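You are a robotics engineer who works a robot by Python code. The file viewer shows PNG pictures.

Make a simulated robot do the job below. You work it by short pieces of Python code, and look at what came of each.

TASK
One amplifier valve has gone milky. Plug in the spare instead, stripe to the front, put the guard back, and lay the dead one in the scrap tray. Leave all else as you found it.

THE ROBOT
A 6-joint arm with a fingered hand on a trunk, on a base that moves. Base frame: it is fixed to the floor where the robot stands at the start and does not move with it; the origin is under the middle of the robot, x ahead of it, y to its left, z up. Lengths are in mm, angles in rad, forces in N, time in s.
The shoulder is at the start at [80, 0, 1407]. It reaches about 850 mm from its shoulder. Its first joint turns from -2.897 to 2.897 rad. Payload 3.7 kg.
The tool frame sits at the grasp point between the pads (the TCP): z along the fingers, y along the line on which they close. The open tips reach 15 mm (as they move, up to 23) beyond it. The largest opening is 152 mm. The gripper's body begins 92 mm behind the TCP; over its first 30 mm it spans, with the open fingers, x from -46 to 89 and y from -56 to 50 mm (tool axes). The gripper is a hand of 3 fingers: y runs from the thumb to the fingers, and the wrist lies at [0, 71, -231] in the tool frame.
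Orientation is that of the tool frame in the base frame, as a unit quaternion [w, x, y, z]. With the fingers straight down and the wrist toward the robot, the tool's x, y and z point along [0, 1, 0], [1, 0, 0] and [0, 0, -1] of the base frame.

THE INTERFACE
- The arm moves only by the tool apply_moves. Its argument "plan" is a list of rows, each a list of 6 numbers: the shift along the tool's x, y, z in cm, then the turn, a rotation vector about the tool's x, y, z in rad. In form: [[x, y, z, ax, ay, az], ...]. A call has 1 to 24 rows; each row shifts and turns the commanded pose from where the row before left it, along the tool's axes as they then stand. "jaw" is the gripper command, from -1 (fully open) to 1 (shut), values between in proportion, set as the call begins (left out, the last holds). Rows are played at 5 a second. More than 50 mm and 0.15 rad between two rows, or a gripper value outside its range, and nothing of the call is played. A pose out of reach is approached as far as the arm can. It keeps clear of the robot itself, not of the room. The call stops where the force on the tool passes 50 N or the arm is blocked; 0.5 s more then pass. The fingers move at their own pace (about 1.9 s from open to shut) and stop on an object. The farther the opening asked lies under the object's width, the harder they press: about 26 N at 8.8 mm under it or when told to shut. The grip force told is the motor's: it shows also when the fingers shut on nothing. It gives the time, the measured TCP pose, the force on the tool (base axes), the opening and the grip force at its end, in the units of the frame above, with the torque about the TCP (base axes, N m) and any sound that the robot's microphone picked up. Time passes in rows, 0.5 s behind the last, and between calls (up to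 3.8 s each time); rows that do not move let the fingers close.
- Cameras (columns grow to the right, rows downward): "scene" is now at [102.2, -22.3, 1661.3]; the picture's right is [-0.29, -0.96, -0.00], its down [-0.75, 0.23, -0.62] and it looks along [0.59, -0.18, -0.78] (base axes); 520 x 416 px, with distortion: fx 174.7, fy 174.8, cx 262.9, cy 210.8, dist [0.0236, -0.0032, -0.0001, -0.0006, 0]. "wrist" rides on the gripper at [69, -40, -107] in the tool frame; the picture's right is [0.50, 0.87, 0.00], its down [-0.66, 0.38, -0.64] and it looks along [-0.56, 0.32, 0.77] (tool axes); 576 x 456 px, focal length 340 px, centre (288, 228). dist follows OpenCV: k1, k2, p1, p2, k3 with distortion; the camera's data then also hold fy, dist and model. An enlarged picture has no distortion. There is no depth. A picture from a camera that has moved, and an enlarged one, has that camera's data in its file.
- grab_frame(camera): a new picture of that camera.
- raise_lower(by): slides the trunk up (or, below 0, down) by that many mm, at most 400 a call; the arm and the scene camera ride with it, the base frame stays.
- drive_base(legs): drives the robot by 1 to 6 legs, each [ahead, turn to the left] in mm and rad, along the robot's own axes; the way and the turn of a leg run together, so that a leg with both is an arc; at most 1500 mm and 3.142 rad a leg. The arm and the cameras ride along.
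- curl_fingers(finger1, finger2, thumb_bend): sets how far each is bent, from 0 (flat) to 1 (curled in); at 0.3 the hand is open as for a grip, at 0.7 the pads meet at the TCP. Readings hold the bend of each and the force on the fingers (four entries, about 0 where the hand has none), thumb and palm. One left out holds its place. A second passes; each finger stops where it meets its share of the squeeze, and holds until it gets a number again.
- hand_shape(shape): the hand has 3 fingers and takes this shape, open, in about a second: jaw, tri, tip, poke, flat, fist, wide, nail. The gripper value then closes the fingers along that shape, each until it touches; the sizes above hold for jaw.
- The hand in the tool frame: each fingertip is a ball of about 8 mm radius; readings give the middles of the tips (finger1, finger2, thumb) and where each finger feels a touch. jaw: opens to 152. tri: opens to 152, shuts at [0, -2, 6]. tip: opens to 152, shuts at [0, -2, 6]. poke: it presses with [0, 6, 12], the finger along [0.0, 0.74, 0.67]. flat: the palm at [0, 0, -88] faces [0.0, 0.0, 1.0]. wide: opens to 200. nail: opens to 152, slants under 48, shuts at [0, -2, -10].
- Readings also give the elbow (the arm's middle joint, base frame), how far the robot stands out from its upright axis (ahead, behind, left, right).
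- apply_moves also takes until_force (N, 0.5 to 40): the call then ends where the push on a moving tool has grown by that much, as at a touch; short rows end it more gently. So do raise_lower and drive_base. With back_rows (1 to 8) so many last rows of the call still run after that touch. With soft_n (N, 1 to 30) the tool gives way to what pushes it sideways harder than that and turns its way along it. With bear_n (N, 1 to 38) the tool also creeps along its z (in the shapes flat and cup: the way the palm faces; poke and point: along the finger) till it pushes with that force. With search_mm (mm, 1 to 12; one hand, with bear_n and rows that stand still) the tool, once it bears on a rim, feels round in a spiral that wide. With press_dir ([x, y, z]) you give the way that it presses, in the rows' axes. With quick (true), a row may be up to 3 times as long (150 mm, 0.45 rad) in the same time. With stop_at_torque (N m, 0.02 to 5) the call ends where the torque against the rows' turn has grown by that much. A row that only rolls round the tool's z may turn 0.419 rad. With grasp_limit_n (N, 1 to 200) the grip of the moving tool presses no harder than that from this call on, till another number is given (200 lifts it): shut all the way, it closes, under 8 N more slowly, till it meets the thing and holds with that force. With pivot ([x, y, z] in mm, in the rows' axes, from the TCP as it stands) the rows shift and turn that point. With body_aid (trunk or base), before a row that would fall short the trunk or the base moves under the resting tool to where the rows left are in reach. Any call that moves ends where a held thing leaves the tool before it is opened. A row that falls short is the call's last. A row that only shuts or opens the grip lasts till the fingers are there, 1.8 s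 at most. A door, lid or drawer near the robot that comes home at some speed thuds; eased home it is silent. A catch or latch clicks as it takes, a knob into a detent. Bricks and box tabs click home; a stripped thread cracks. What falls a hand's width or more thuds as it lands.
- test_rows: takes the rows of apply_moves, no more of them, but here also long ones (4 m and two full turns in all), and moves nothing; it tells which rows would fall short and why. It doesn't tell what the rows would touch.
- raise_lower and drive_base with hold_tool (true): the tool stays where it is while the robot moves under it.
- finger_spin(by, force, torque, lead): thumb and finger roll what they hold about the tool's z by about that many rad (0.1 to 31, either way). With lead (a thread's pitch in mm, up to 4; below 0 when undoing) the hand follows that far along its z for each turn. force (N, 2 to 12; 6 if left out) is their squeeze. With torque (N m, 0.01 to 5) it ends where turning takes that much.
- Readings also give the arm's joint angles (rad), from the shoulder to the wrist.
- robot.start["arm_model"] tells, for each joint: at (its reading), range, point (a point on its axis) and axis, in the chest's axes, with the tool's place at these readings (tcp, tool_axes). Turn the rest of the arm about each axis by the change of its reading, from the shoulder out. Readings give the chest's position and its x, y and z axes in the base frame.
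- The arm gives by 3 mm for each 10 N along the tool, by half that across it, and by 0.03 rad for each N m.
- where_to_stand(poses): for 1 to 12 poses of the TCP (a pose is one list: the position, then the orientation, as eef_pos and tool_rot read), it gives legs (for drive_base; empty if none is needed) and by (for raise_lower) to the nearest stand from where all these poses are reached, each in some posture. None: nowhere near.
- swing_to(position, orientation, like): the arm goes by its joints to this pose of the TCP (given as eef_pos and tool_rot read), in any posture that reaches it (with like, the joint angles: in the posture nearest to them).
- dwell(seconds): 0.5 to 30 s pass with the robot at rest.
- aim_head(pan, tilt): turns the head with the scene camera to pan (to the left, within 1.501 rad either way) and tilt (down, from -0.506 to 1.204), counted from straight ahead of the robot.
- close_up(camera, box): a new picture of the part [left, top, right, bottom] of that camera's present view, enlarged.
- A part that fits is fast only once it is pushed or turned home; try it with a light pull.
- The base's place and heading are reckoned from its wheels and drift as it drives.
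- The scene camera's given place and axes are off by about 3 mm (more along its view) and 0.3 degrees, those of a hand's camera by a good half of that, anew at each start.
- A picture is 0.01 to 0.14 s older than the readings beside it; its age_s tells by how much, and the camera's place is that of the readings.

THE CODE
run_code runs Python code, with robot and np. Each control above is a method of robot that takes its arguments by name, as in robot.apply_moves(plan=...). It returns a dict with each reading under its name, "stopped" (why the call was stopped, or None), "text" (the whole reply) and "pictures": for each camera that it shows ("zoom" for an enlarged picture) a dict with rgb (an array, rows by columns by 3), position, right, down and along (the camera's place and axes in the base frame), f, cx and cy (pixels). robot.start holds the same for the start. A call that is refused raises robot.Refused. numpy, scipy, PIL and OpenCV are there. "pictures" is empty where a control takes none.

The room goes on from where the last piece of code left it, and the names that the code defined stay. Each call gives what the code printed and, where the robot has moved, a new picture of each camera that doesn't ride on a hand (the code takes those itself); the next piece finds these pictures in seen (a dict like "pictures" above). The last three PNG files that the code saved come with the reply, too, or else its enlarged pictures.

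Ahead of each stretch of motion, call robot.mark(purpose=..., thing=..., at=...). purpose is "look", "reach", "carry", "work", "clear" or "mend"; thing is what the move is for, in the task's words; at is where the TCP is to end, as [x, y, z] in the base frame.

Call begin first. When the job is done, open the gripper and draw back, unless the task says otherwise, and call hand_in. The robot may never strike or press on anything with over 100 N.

Request:
begin()

```text
The code runs in /workdir/runs/start0.
time: 0.0
eef_pos: [383.2, -461.7, 1058.7]
tool_rot: [0.0, 0.707, 0.707, -0.001]
contact_force: [0.4, -0.6, -0.4]
torque: [-0.01, 0.02, -0.01]
width: 151.8
grip_force: 0.1
shape: jaw
bend: [0.3, 0.3, 0.3]
finger forces: [0.0, 0.0, 0.0, 0.0, 0.0, 0.0]
fingertips: [[73.0, 41.4, 6.5], [-73.8, 42.1, 5.4], [0.3, -84.0, 5.8]]
joint angles: [0.888, 1.204, 0.0, 0.393, -0.583, -2.011, -1.03]
elbow: [288.9, -254.9, 1317.0]
trunk travel left (down, up): [-768.0, 72.0]
robot x, y, heading: [1.5, -3.2, 0.001]
stands out: [516.0, 268.0, 304.0, 546.0]
chest position: [0.4, -0.0, 1407.8]
chest axes: [[1.0, 0.0, 0.0], [0.0, 1.0, 0.0002], [0.0, -0.0002, 1.0]]
head pan, tilt: [-0.297, 0.901]
at 0 s; pictures: scene
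```

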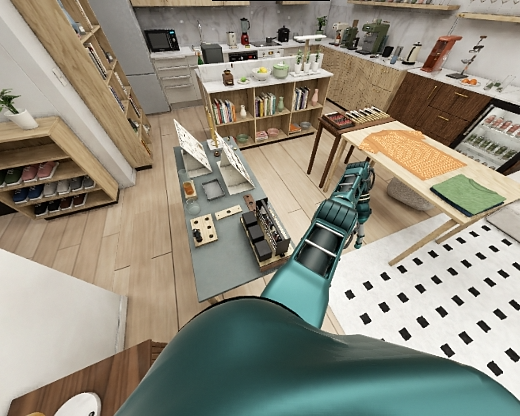

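```python
print(robot.start.keys())
print(robot.start['arm_model'])
from PIL import Image
def sv(p,name,s=1):
    im=Image.fromarray(p['rgb'])
    if s!=1: im=im.resize((int(im.width*s),int(im.height*s)),Image.LANCZOS)
    im.save(name)
r=robot.close_up(camera='scene',box=[160,110,320,310])
z0=r['pictures']['zoom']; print({k:v for k,v in z0.items() if k!='rgb'}, z0['rgb'].shape)
sv(z0,'a.png')
r=robot.close_up(camera='scene',box=[225,190,305,280])
z1=r['pictures']['zoom']; sv(z1,'b.png')
r=robot.close_up(camera='scene',box=[175,170,255,255])
z2=r['pictures']['zoom']; sv(z2,'c.png')
```

```text
dict_keys(['stopped', 'text', 'time', 'eef_pos', 'tool_rot', 'contact_force', 'torque', 'width', 'grip_force', 'shape', 'bend', 'finger forces', 'fingertips', 'joint angles', 'elbow', 'trunk travel left (down, up)', 'robot x, y, heading', 'stands out', 'chest position', 'chest axes', 'head pan, tilt', 'pictures', 'arm_model'])
{'at': [0.88785, 1.20428, 0.0, 0.39235, -0.58346, -2.0101, -1.02887], 'range': [[-2.86234, 2.86234], [-1.15192, 2.16421], [0.0, 0.0], [0.03491, 2.56563], [-2.86234, 2.86234], [-2.00713, 0.95993], [-3.00197, 3.00197]], 'point': [[80.0, 0.3, 98.3], [80.0, 0.2, 0.1], [140.3, -73.9, -36.6], [289.0, -256.7, -89.5], [342.4, -322.3, -122.3], [454.7, -460.3, -117.7], [409.7, -460.3, -171.4]], 'axis': [[0.0, -0.0002, -1.0], [-0.7757, -0.6311, 0.0001], [0.0, 0.0, 0.0], [-0.7757, -0.6311, 0.0001], [0.6309, -0.7754, 0.0259], [-0.6564, -0.5156, 0.5507], [-0.6427, -0.0001, -0.7661]], 'slides': [False, False, False, False, False, False, False], 'tcp': [384.0, -460.4, -348.3], 'tool_axes': [[0.0, 1.0, -0.0002], [1.0, 0.0, 0.0001], [0.0001, -0.0002, -1.0]]}
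{'position': array([ 102.2,  -22.3, 1661.3]), 'right': array([-2.930e-01, -9.561e-01, -2.000e-04]), 'down': array([-0.7498,  0.2299, -0.6205]), 'along': array([ 0.5933, -0.1817, -0.7842]), 'f': 367.6, 'cx': 307.3, 'cy': 210.1, 'age_s': 0.037} (417, 520, 3)
at 0 s; pictures: a.png, b.png, c.png
```

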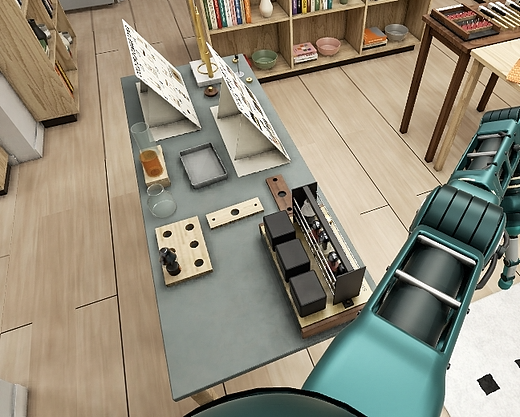

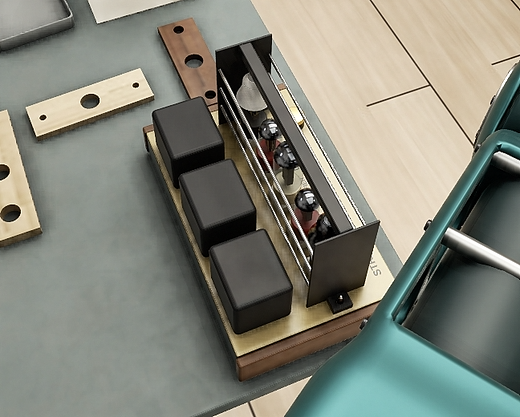

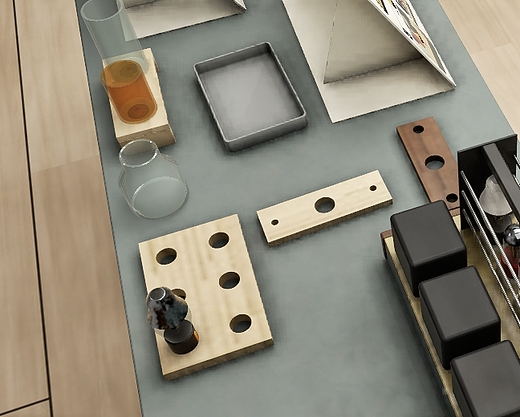

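```python
def zoom(box,name,cam='scene',s=1.6):
    r=robot.close_up(camera=cam,box=box); p=r['pictures']['zoom']; sv(p,name,s); return p
za=zoom([250,192,295,240],'a.png',s=2)
zb=zoom([250,225,300,275],'b.png',s=2)
zc=zoom([165,112,265,200],'c.png',s=2)
```

```text
at 0 s; pictures: a.png, b.png, c.png
```

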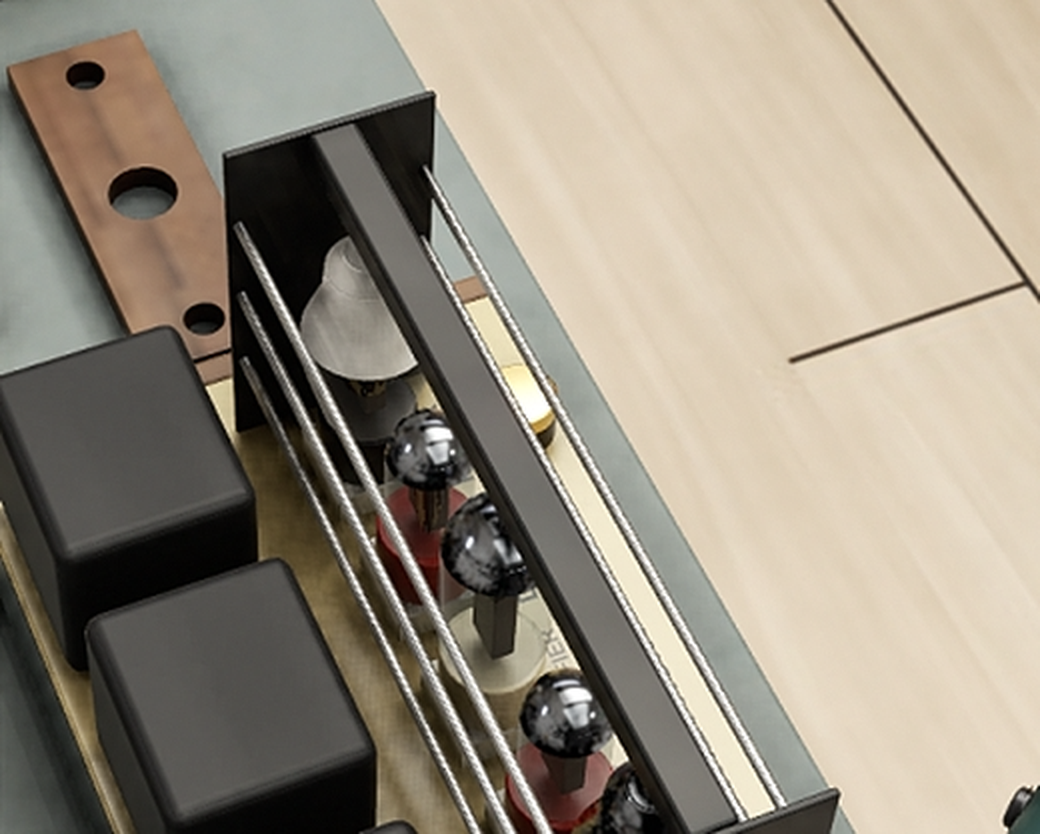

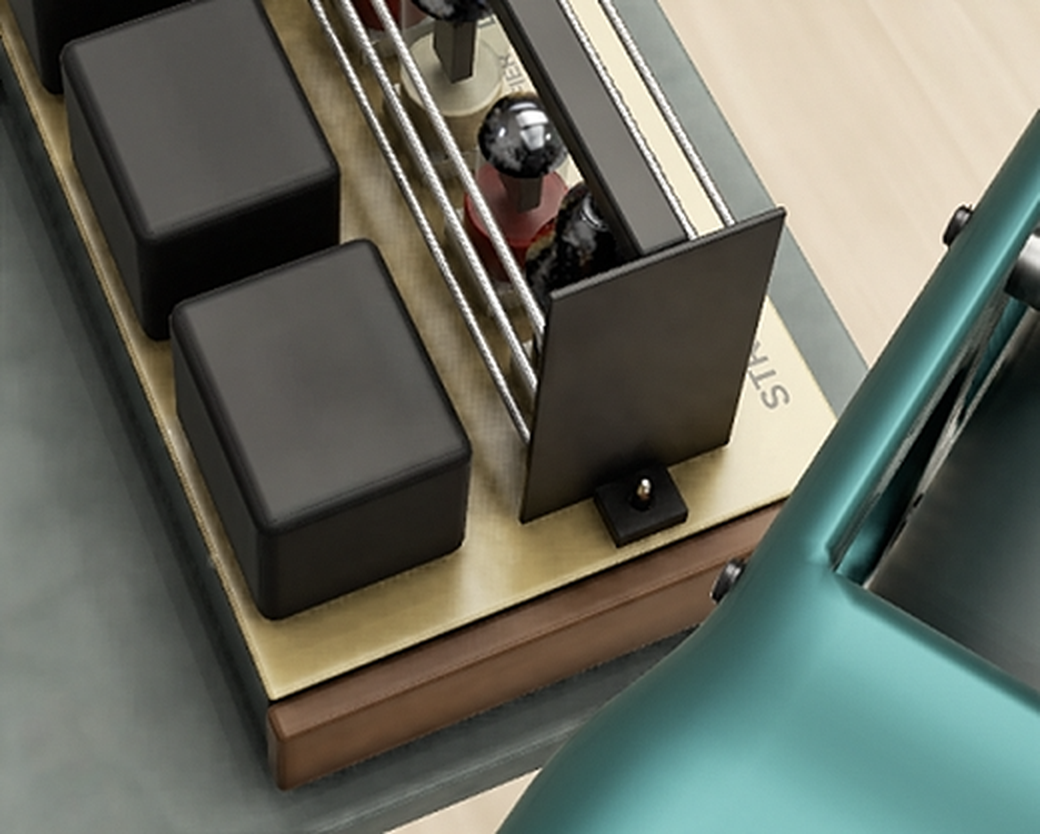

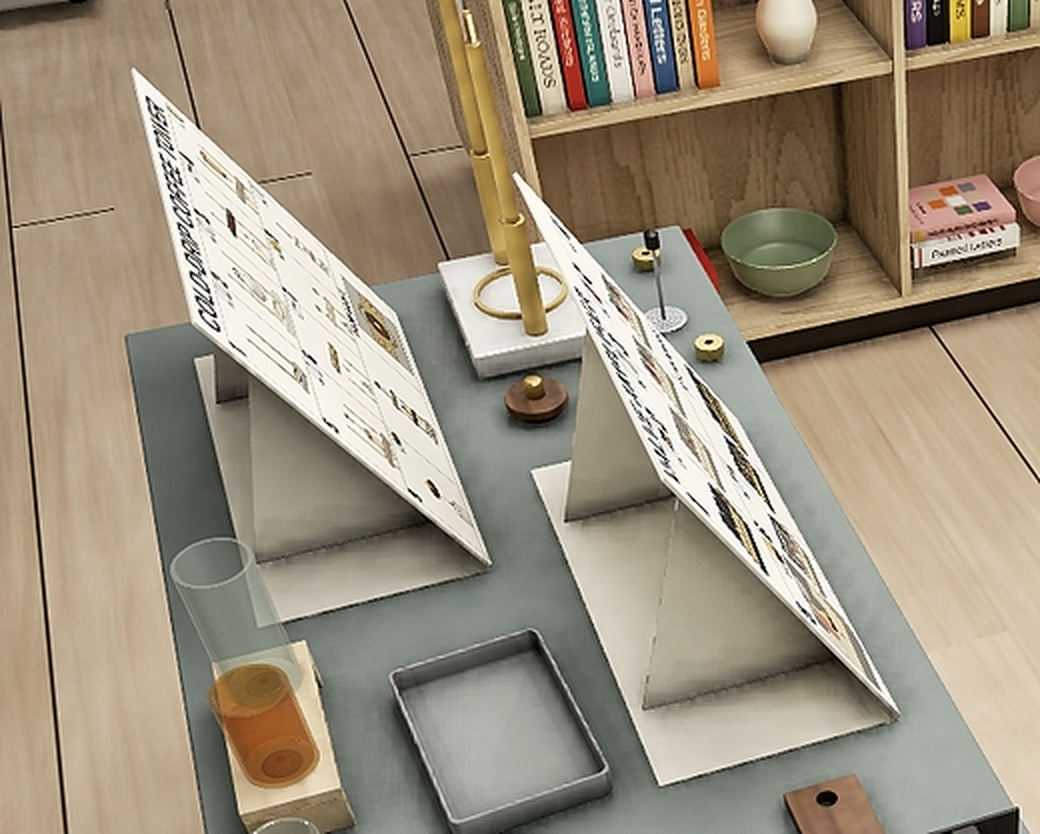

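```python
import cv2
zc=zoom([208,130,256,190],'a.png',s=2)
print({k:v for k,v in zc.items() if k!='rgb'}, zc['rgb'].shape)
zs=zoom([185,218,215,248],'b.png',s=2)
```

```text
{'position': array([ 102.2,  -22.3, 1661.3]), 'right': array([-2.930e-01, -9.561e-01, -2.000e-04]), 'down': array([-0.7498,  0.2299, -0.6205]), 'along': array([ 0.5933, -0.1817, -0.7842]), 'f': 1222.2, 'cx': 475.1, 'cy': 562.2, 'age_s': 0.037} (417, 520, 3)
at 0 s; pictures: a.png, b.png
```

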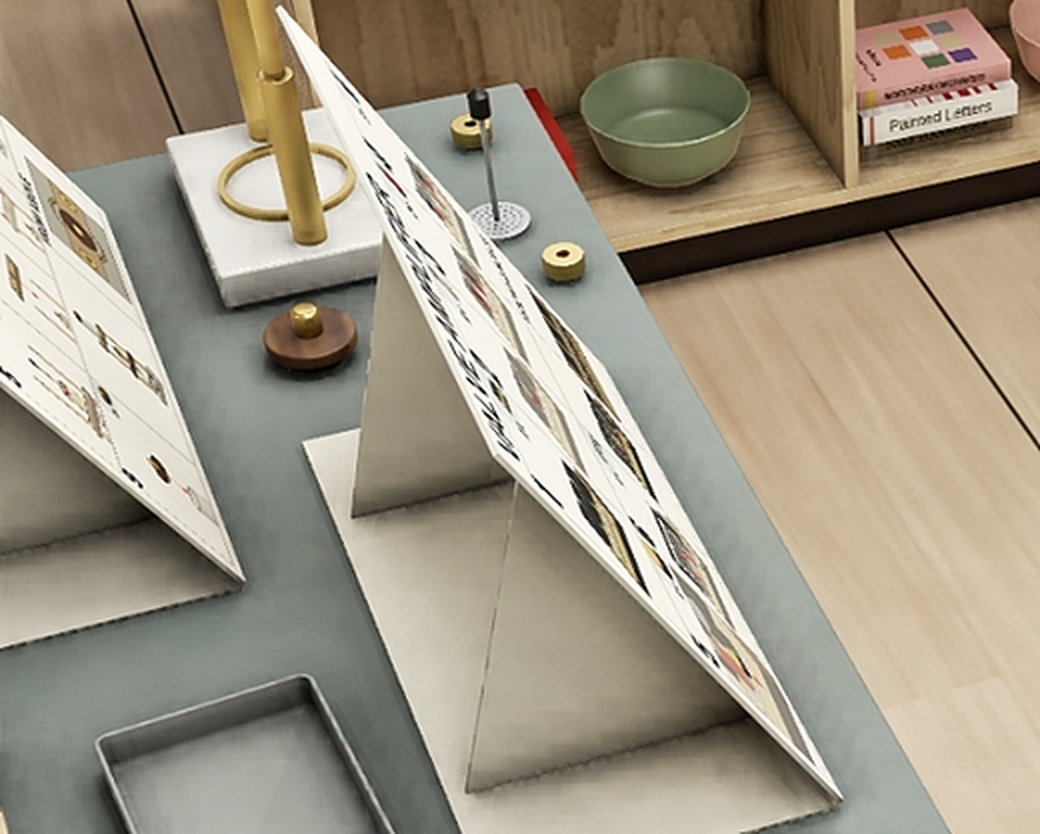

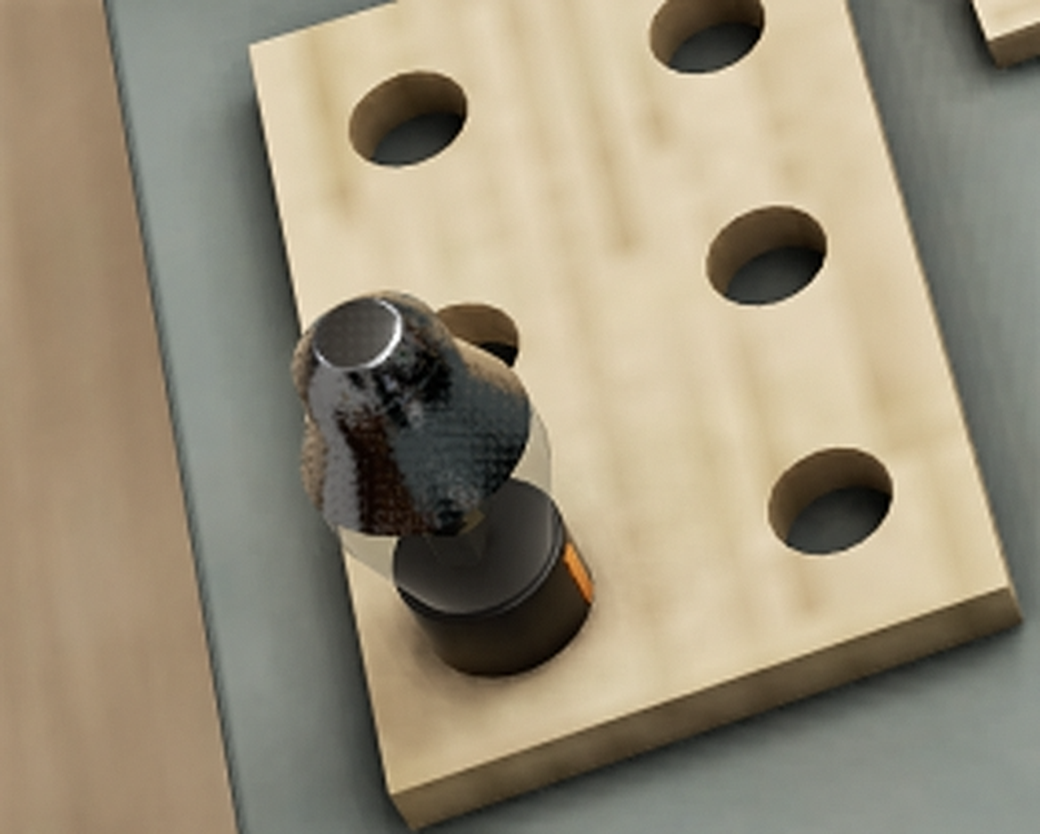

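```python
im=np.array(Image.open('a.png'))
src=np.float32([[497,455],[279,7],[598,360],[841,797]])
dst=np.float32([[0,0],[1200,0],[1200,800],[0,800]])
H=cv2.getPerspectiveTransform(src,dst)
Image.fromarray(cv2.warpPerspective(im,H,(1200,800),flags=cv2.INTER_CUBIC)).save('c.png')
w=robot.grab_frame(camera='wrist')['pictures']['wrist']; sv(w,'b.png',1.5)
print({k:v for k,v in w.items() if k!='rgb'})
```

```text
{'position': array([ 344.6, -391.7, 1166.7]), 'right': array([ 8.653e-01,  5.013e-01, -2.000e-04]), 'down': array([ 0.3835, -0.6618,  0.6442]), 'along': array([ 0.3227, -0.5576, -0.7649]), 'f': 340.4, 'cx': 288.0, 'cy': 228.0, 'age_s': 0.036}
at 0 s; pictures: c.png, b.png
```

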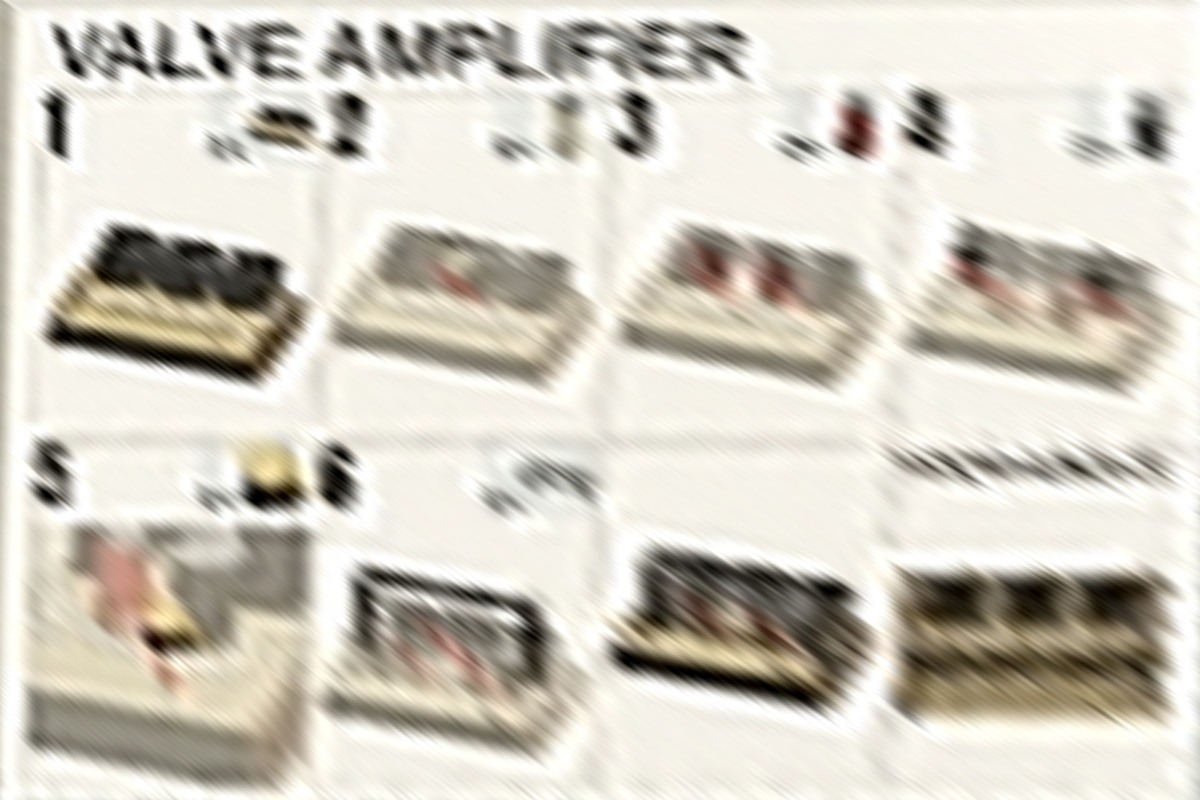

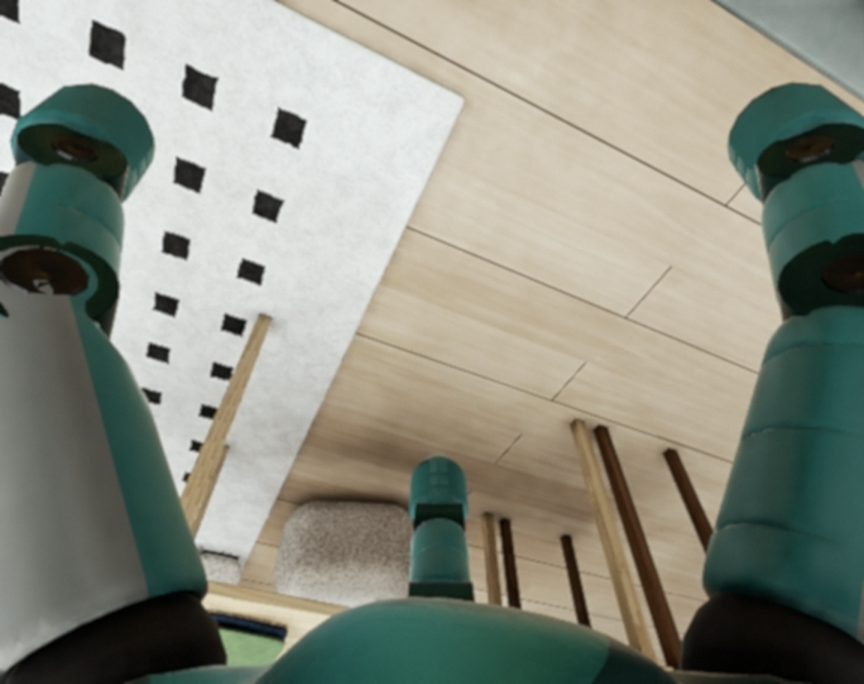

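```python
def ray(p,u,v):
    x=(u-p['cx'])/p['f']; y=(v-p['cy'])/p.get('fy',p['f'])
    if 'dist' in p and p['dist'] is not None:
        K=np.array([[p['f'],0,p['cx']],[0,p.get('fy',p['f']),p['cy']],[0,0,1.]])
        x,y=cv2.undistortPoints(np.array([[[u,v]]],float),K,np.array(p['dist'],float))[0,0]
    d=np.array(p['along'])+x*np.array(p['right'])+y*np.array(p['down'])
    return np.array(p['position'],float),d/np.linalg.norm(d)
def onz(p,u,v,z):
    o,d=ray(p,u,v); return o+d*(z-o[2])/d[2]
def proj(p,P):
    q=np.array(P,float)-p['position']; a=q@p['along']
    return np.array([p['cx']+p['f']*(q@p['right'])/a,p['cy']+p.get('fy',p['f'])*(q@p['down'])/a])
def tri(obs):
    A=np.zeros((3,3));b=np.zeros(3)
    for p,u,v in obs:
        o,d=ray(p,u,v);M=np.eye(3)-np.outer(d,d);A+=M;b+=M@o
    P=np.linalg.solve(A,b)
    return P,[np.round(proj(p,P)-[u,v],1) for p,u,v in obs]
np.set_printoptions(precision=2,suppress=True)
for z in (650,700,750,800,850):
    print(z,onz(w,715/1.5,2/1.5,z),onz(w,862/1.5,108/1.5,z),'|',onz(za,380/2,2/2,z),onz(za,820/2,780/2,z), onz(zb,865/2,365/2,z))
for z in (700,750,800):
    print(z,[onz(z0,*uv,z) for uv in [(174,400),(121,78),(243,54)]])
print(robot.start['pictures']['scene'].keys())
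```

```text
650 [ 581.29 -322.06  650.  ] [ 771.32 -309.9   650.  ] | [1046.8  -324.69  650.  ] [ 605.9  -361.63  650.  ] [ 528.2  -369.45  650.  ]
700 [ 558.38 -328.8   700.  ] [ 730.03 -317.81  700.  ] | [1000.1  -309.74  700.  ] [ 581.   -344.85  700.  ] [ 507.13 -352.29  700.  ]
750 [ 535.48 -335.54  750.  ] [ 688.74 -325.73  750.  ] | [ 953.39 -294.79  750.  ] [ 556.1  -328.07  750.  ] [ 486.07 -335.12  750.  ]
800 [ 512.58 -342.28  800.  ] [ 647.44 -333.65  800.  ] | [ 906.69 -279.84  800.  ] [ 531.19 -311.3   800.  ] [ 465.01 -317.96  800.  ]
850 [ 489.67 -349.01  850.  ] [ 606.15 -341.56  850.  ] | [ 859.99 -264.89  850.  ] [ 506.29 -294.52  850.  ] [ 443.95 -300.8   850.  ]
700 [array([373.89, 224.64, 700.  ]), array([1834.64,  355.01,  700.  ]), array([1880.07, -229.24,  700.  ])]
750 [array([359.75, 211.79, 750.  ]), array([1744.54,  335.38,  750.  ]), array([1787.59, -218.48,  750.  ])]
800 [array([345.62, 198.95, 800.  ]), array([1654.43,  315.76,  800.  ]), array([1695.12, -207.71,  800.  ])]
dict_keys(['position', 'right', 'down', 'along', 'f', 'cx', 'cy', 'fy', 'dist', 'model', 'age_s', 'rgb'])
at 0 s; pictures: none, as the robot has not moved
```

```python
S0=robot.start['pictures']['scene']
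def projd(p,P):
    q=np.asarray(P,float)-p['position']; a=q@p['along']
    x=(q@p['right'])/a; y=(q@p['down'])/a
    if p.get('dist') is not None:
        k1,k2,p1,p2,k3=p['dist']; r2=x*x+y*y; c=1+k1*r2+k2*r2**2+k3*r2**3
        x,y=x*c+2*p1*x*y+p2*(r2+2*x*x), y*c+p1*(r2+2*y*y)+2*p2*x*y
    u=p['cx']+p['f']*x; v=p['cy']+p.get('fy',p['f'])*y
    return np.where(a>0,u,-1e4),np.where(a>0,v,-1e4)
def planview(p,z,xr,yr,res,name,grid=100):
    xs=np.arange(xr[1],xr[0],-res); ys=np.arange(yr[1],yr[0],-res)
    X,Y=np.meshgrid(xs,ys,indexing='ij'); P=np.stack([X,Y,np.full_like(X,z,dtype=float)],-1)
    u,v=projd(p,P); im=cv2.remap(p['rgb'],u.astype(np.float32),v.astype(np.float32),cv2.INTER_CUBIC)
    for x in range(int(np.ceil(xr[0]/grid)*grid),int(xr[1]),grid):
        r=int((xr[1]-x)/res); im[r:r+1,::3]=(255,0,0); cv2.putText(im,str(x),(2,r-2),0,0.4,(255,0,0),1)
    for y in range(int(np.ceil(yr[0]/grid)*grid),int(yr[1]),grid):
        c=int((yr[1]-y)/res); im[::3,c:c+1]=(255,0,0); cv2.putText(im,str(y),(c+2,12),0,0.4,(255,0,0),1)
    Image.fromarray(im).save(name)
planview(z0,737,(300,1400),(-450,400),1.0,'a.png')
planview(S0,0,(-600,2600),(-1800,1600),3.5,'b.png',grid=500)
```

```text
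at 0 s; pictures: a.png, b.png
```

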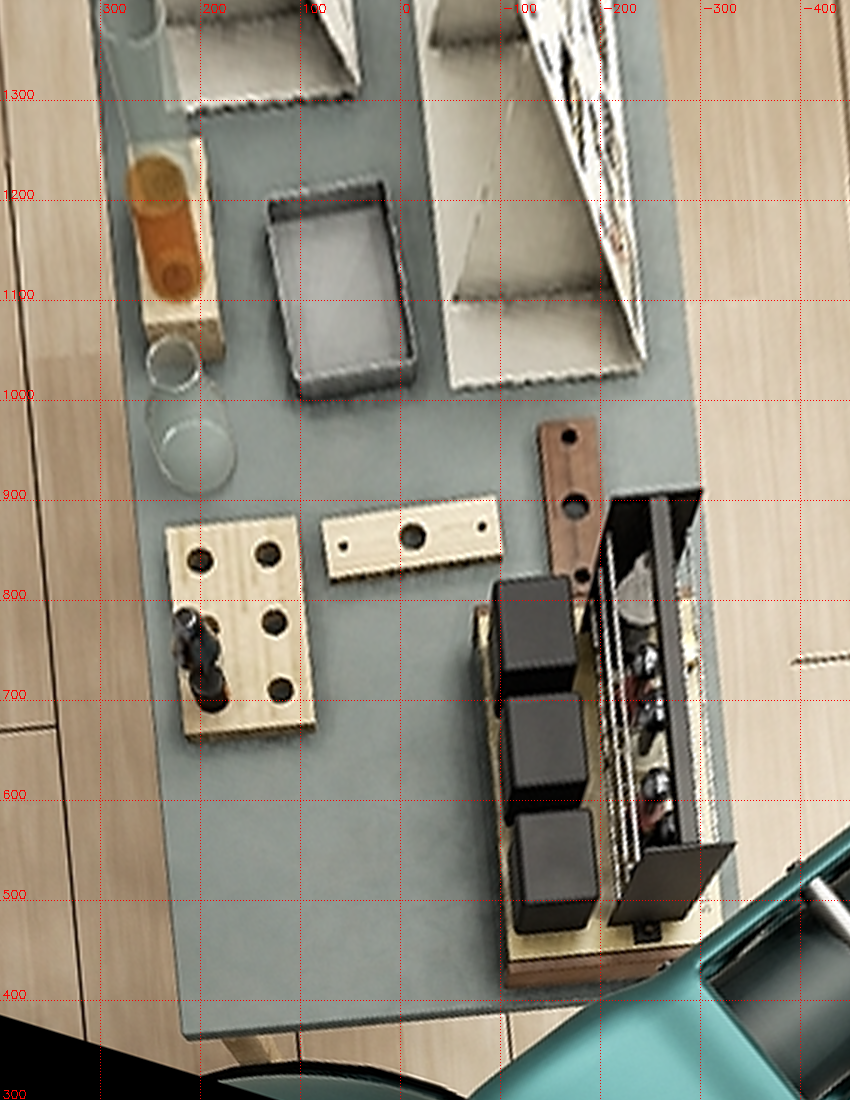

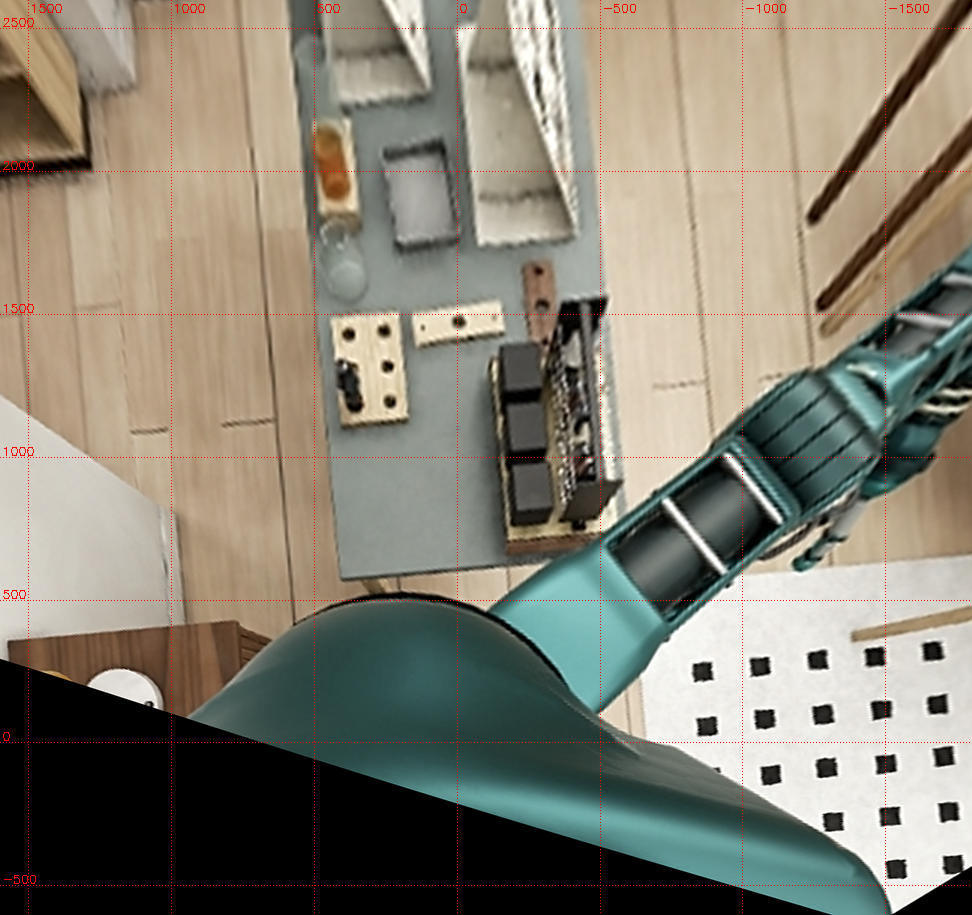

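```python
from scipy.spatial.transform import Rotation as Rot
from scipy.optimize import least_squares
def above(p,P,u,v):
    o,d=ray(p,u,v); t=((P[:2]-o[:2])@d[:2])/(d[:2]@d[:2]); return o+t*d
B=onz(zb,285/2,790/2,737); T=above(zb,B,280/2,725/2); print('cheek',B,T)
for zc_ in (775,780,785):
    a=onz(zb,522/2,522/2,zc_); b=onz(zb,727/2,445/2,zc_); c=onz(za,238/2,430/2,zc_)
    print(zc_,a,b,c,above(zb,a,553/2,296/2),above(zb,b,784/2,208/2),above(za,c,224/2,155/2))
AM=robot.start['arm_model']
at=np.array(AM['at']); PT=np.array(AM['point']); AX=np.array(AM['axis']); RG=np.array(AM['range'])
idx=[0,1,3,4,5,6]
R0=np.array(AM['tool_axes']).T; P0=np.array(AM['tcp'])
def fk(q,pts=False):
    R=np.eye(3);t=np.zeros(3);out=[]
    for i in idx:
        out.append(R@PT[i]+t)
        Ri=Rot.from_rotvec(AX[i]/np.linalg.norm(AX[i])*(q[i]-at[i])).as_matrix()
        t=t+R@(PT[i]-Ri@PT[i]); R=R@Ri
    return (R@P0+t,R@R0,out) if pts else (R@P0+t,R@R0)
def ik(P,R,q0):
    def f(x):
        q=np.zeros(7);q[idx]=x;p,r=fk(q)
        return np.r_[p-P,200*Rot.from_matrix(r@R.T).as_rotvec()]
    s=least_squares(f,np.clip(np.array(q0)[idx],RG[idx,0]+1e-3,RG[idx,1]-1e-3),bounds=(RG[idx,0],RG[idx,1]))
    q=np.zeros(7);q[idx]=s.x;return q,np.linalg.norm(s.fun)
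def Rdown(yaw):
    # yaw: heading of tool y in base frame
    y=np.array([np.cos(yaw),np.sin(yaw),0]);z=np.array([0,0,-1.]);return np.stack([np.cross(y,z),y,z],1)
def quat(R):
    x,y,z,w_=Rot.from_matrix(R).as_quat();return [float(w_),float(x),float(y),float(z)]
def pose(P,R): return [float(v) for v in P]+quat(R)
for d in (0,30,60,90,120,160,200):
    r=robot.where_to_stand(poses=[pose([715+d,-210,840],Rdown(np.pi)),pose([690+d,185,810],Rdown(np.pi))])
    print(d,r['text'])
```

```text
cheek [ 409.71 -105.58  737.  ] [ 409.96 -104.62  793.58]
775 [ 456.89 -199.25  775.  ] [ 462.36 -272.    775.  ] [ 739.35 -173.93  775.  ] [ 456.72 -199.61  926.7 ] [ 462.71 -271.49  928.81] [ 739.36 -173.86  924.61]
780 [ 454.89 -198.26  780.  ] [ 460.33 -270.59  780.  ] [ 735.75 -173.07  780.  ] [ 454.72 -198.61  930.84] [ 460.68 -270.09  932.94] [ 735.77 -173.01  928.77]
785 [ 452.89 -197.26  785.  ] [ 458.3  -269.18  785.  ] [ 732.16 -172.22  785.  ] [ 452.72 -197.61  934.99] [ 458.64 -268.68  937.07] [ 732.17 -172.15  932.93]
0 legs: [[0.0, -0.464], [167.7, 0.0], [0.0, 0.464]]
by: -300.0
30 legs: [[0.0, -0.464], [167.7, 0.0], [0.0, 0.464]]
by: -300.0
60 legs: [[0.0, -0.464], [167.7, 0.0], [0.0, 0.464]]
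by: -300.0
90 legs: [[0.0, -0.464], [167.7, 0.0], [0.0, 0.464]]
by: -300.0
120 legs: [[0.0, -0.464], [167.7, 0.0], [0.0, 0.464]]
by: -300.0
160 legs: [[0.0, 0.38], [807.8, 0.0], [0.0, -1.428]]
by: -100.0
200 legs: [[0.0, 0.291], [783.0, 0.0], [0.0, -1.862]]
by: -100.0
at 0 s; pictures: scene
```

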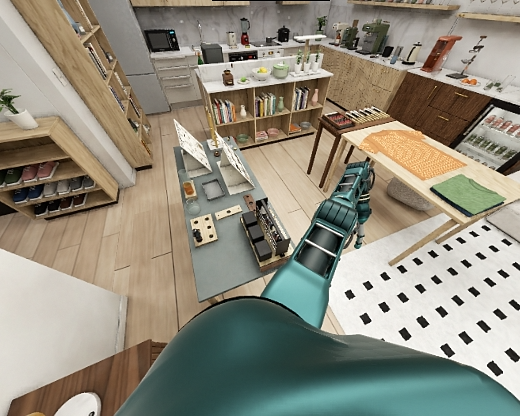

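```python
def sol(P,R,sh=1150,base=(0,0,0),seeds=None):
    c,s=np.cos(base[2]),np.sin(base[2]); Rb=np.array([[c,-s,0],[s,c,0],[0,0,1]]); o=np.array([base[0],base[1],sh])
    Pl=Rb.T@(np.array(P,float)-o); Rl=Rb.T@R
    out=[]
    for q5,q6 in ((0,-1),(2,0.5),(-2,0.5)):
        for q7 in (-2,0,2):
            q,e=ik(Pl,Rl,[-np.arctan2(Pl[1],Pl[0]-80),1.0,0,1.0,q5,q6,q7])
            if e<1 and not any(np.abs(q-o_[0]).max()<0.05 for o_ in out): out.append((q,Rb@fk(q,True)[2][2]+o))
    return out
D=np.deg2rad
for nm,P,yaw in [('guardL',[588,-219,935],95),('guardR',[588,-219,935],275),('dead',[692,-210,853],185),('spare',[695,183,810],160),('gsetL',[588,0,880],95),('gsetR',[588,0,880],275)]:
    for sh in (1110,1200,1300):
        print(nm,sh,[(q,e.round()) for q,e in sol(P,Rdown(D(yaw)),sh)])
for d in (-150,-100,-60,-30):
    r=robot.where_to_stand(poses=[pose([715+d,-210,840],Rdown(np.pi)),pose([690+d,185,810],Rdown(np.pi))])
    print(d,r['text'])
```

```text
guardL 1110 [(array([ 0.29,  1.12,  0.  ,  1.29, -0.72, -2.  , -2.39]), array([389., -92., 994.]))]
guardL 1200 [(array([ 0.29,  0.95,  0.  ,  1.3 , -0.68, -1.87, -2.28]), array([ 365.,  -84., 1029.]))]
guardL 1300 [(array([ 0.29,  0.81,  0.  ,  1.19, -0.64, -1.67, -2.12]), array([ 339.,  -77., 1089.]))]
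guardR 1110 []
guardR 1200 []
guardR 1300 [(array([ 0.51,  1.18,  0.  ,  0.39,  0.6 , -1.94,  1.09]), array([ 366., -161., 1202.]))]
dead 1110 [(array([ 0.38,  1.18,  0.  ,  0.8 ,  0.3 , -1.34,  2.7 ]), array([ 385., -122., 1012.]))]
dead 1200 [(array([ 0.38,  1.09,  0.  ,  0.64,  0.33, -1.12,  2.62]), array([ 376., -118., 1075.]))]
dead 1300 []
spare 1110 [(array([-0.36,  1.14,  0.  ,  0.71, -0.45, -1.32, -2.44]), array([ 384.,  115., 1001.]))]
spare 1200 [(array([-0.36,  1.2 ,  0.  ,  0.24, -0.54, -0.95, -2.22]), array([ 390.,  117., 1110.])), (array([-0.36,  1.2 ,  0.  ,  0.24,  2.6 ,  0.95,  0.92]), array([ 390.,  117., 1110.]))]
spare 1300 []
gsetL 1110 []
gsetL 1200 []
gsetL 1300 [(array([-0.14,  0.7 ,  0.  ,  1.19, -0.73, -1.85, -1.74]), array([ 325.,   34., 1062.]))]
gsetR 1110 []
gsetR 1200 []
gsetR 1300 [(array([ 0.14,  0.75,  0.  ,  1.1 ,  0.73, -1.92,  1.58]), array([ 335.,  -35., 1073.]))]
-150 legs: []
by: -200.0
-100 legs: [[75.0, 0.0]]
by: -200.0
-60 legs: [[75.0, 0.0]]
by: -300.0
-30 legs: [[0.0, -0.464], [167.7, 0.0], [0.0, 0.464]]
by: -200.0
at 0 s; pictures: scene
```

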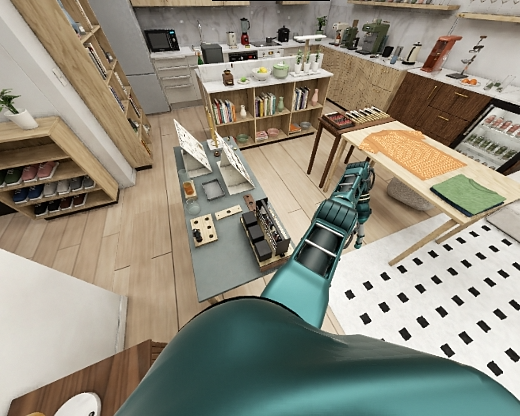

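```python
B=onz(zs,1022/2,620/2,737); T=above(zs,B,1011/2,586/2); print('block',B,T)
B=onz(zs,413/2,829/2,737); T=above(zs,B,391/2,796/2); print('block',B,T)
zt=T[2]
hs=[onz(zs,u/2,v/2,zt) for u,v in [(831,500),(767,255),(408,118)]]; print(hs)
sp=hs[2]-2*(hs[1]-hs[0]); print('spare hole',sp)
print('top',above(zs,sp,357/2,332/2))
print('base top ctr',above(zs,sp,478/2,546/2))
zb_=above(zs,sp,478/2,546/2)[2]
for u,v in [(569,545),(564,558),(560,520),(480,616),(396,560)]:
    p=onz(zs,u/2,v/2,zb_-2); print(p,np.hypot(*(p-sp)[:2]),np.degrees(np.arctan2(*(p-sp)[1::-1]))%360)
def circ(c,r,n=60):
    t=np.linspace(0,2*np.pi,n);return np.array(c)+np.stack([r*np.cos(t),r*np.sin(t),0*t],1)
def overlay(p,curves,name,s=2,col=(255,0,0)):
    im=np.array(Image.fromarray(p['rgb']).resize((int(p['rgb'].shape[1]*s),int(p['rgb'].shape[0]*s)),Image.LANCZOS))
    for c in curves:
        u,v=projd(p,np.atleast_2d(c)); pts=np.stack([(u+0.5)*s-0.5,(v+0.5)*s-0.5],1)
        if len(pts)==1: cv2.circle(im,tuple(int(round(a)) for a in pts[0]),3,col,1)
        else: cv2.polylines(im,[np.round(pts*16).astype(np.int32)],False,col,1,cv2.LINE_AA,4)
    Image.fromarray(im).save(name)
overlay(zs,[circ(sp+[0,0,h],r) for h,r in [(0,16),(24,16),(55,21),(85,12),(95,8)]],'a.png')
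zv=zoom([255,200,285,245],'b.png',s=2.2)
```

```text
block [666.23  82.99 737.  ] [666.33  82.45 751.2 ]
block [654.36 210.34 737.  ] [654.34 210.4  751.9 ]
[array([697.96, 116.17, 751.9 ]), array([764.77, 122.36, 751.9 ]), array([825.73, 195.83, 751.9 ])]
spare hole [692.11 183.44 751.9 ]
top [692.27 182.97 858.73]
base top ctr [692.17 183.27 776.57]
[688.23 165.74 774.57] 18.120854745353945 257.63834122588526
[685.42 166.99 774.57] 17.75822030579072 247.87943964270573
[694.79 167.01 774.57] 16.643271701140776 279.2713171100495
[676.72 184.57 774.57] 15.428857671034901 175.79019052526314
[695.1  200.15 774.57] 16.97548327065093 79.85630753724811
at 0 s; pictures: a.png, b.png
```

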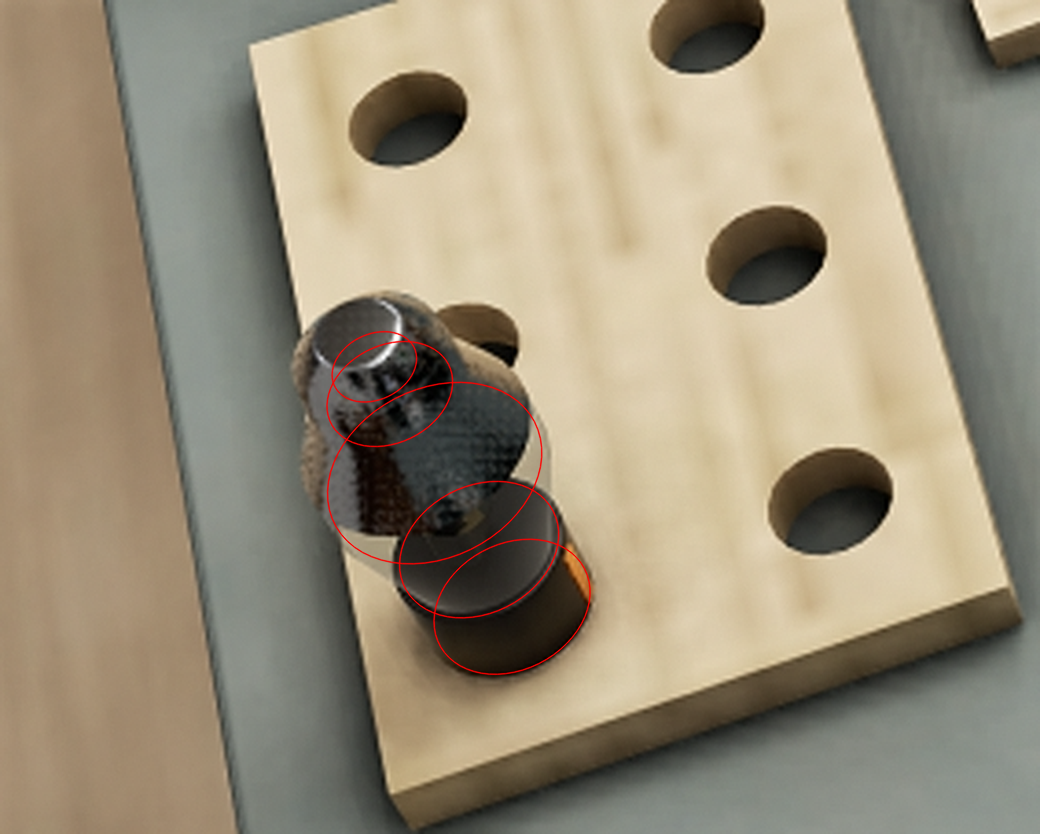

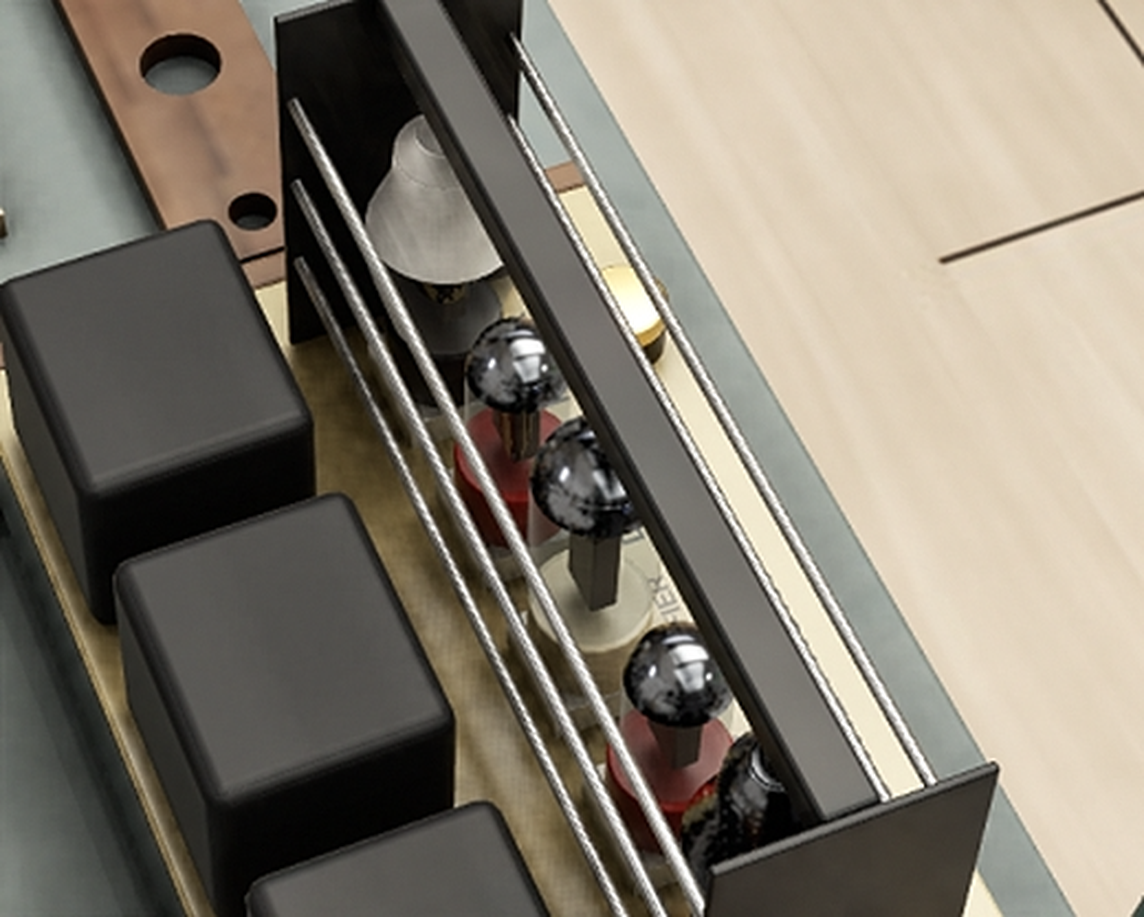

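```python
s=2.2
for nm,b,t in [('milky',(447,318),(440,140)),('red1',(512,452),(517,350)),('mid',(591,598),(590,460)),('red2',(670,760),(678,660))]:
    for zb_ in (820,828):
        B=onz(zv,b[0]/s,b[1]/s,zb_); print(nm,B,above(zv,B,t[0]/s,t[1]/s))
for zc_ in (793,):
    a=onz(zb,522/2,522/2,zc_); b=onz(zb,727/2,445/2,zc_); c=onz(za,238/2,430/2,zc_)
    print(zc_,a,b,c,above(zb,a,553/2,296/2),above(zb,b,784/2,208/2),above(za,c,224/2,155/2))
    t=onz(zb,272/2,618/2,zc_); print('transformer',t,above(zb,t,262/2,528/2))
cb=onz(zc,841/2,797/2,737); print('card bottom',cb)
cb=onz(zc,468/2,792/2,738); print('card strut',cb,above(zc,cb,515/2,480/2))
for P in ([1080,58,790],[1050,58,790]):
    print(robot.where_to_stand(poses=[pose(P,Rdown(D(240)))])['text'])
```

```text
milky [ 701.98 -212.19  820.  ] [ 702.66 -210.01  902.01]
milky [ 696.28 -210.38  828.  ] [ 696.95 -208.23  909.23]
red1 [ 650.89 -215.78  820.  ] [ 650.73 -216.22  869.26]
red1 [ 645.67 -213.94  828.  ] [ 645.52 -214.37  876.79]
mid [ 597.74 -221.64  820.  ] [ 598.72 -219.15  887.06]
mid [ 593.03 -219.74  828.  ] [ 594.   -217.28  894.42]
red2 [ 543.04 -225.52  820.  ] [ 543.32 -224.92  871.07]
red2 [ 538.85 -223.59  828.  ] [ 539.13 -222.99  878.58]
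793 [ 449.69 -195.66  793.  ] [ 455.05 -266.93  793.  ] [ 726.41 -170.85  793.  ] [ 449.52 -196.01  941.62] [ 455.39 -266.43  943.68] [ 726.42 -170.78  939.58]
transformer [ 442.76 -111.82  793.  ] [ 443.28 -109.82  859.77]
card bottom [1034.06 -246.14  737.  ]
card strut [1095.8   -54.44  738.  ] [1091.31 -106.86  933.26]
legs: [[0.0, -0.499], [939.7, 0.0], [0.0, 0.761]]
by: -200.0
legs: [[0.0, -0.499], [939.7, 0.0], [0.0, 0.761]]
by: -200.0
at 0 s; pictures: scene
```

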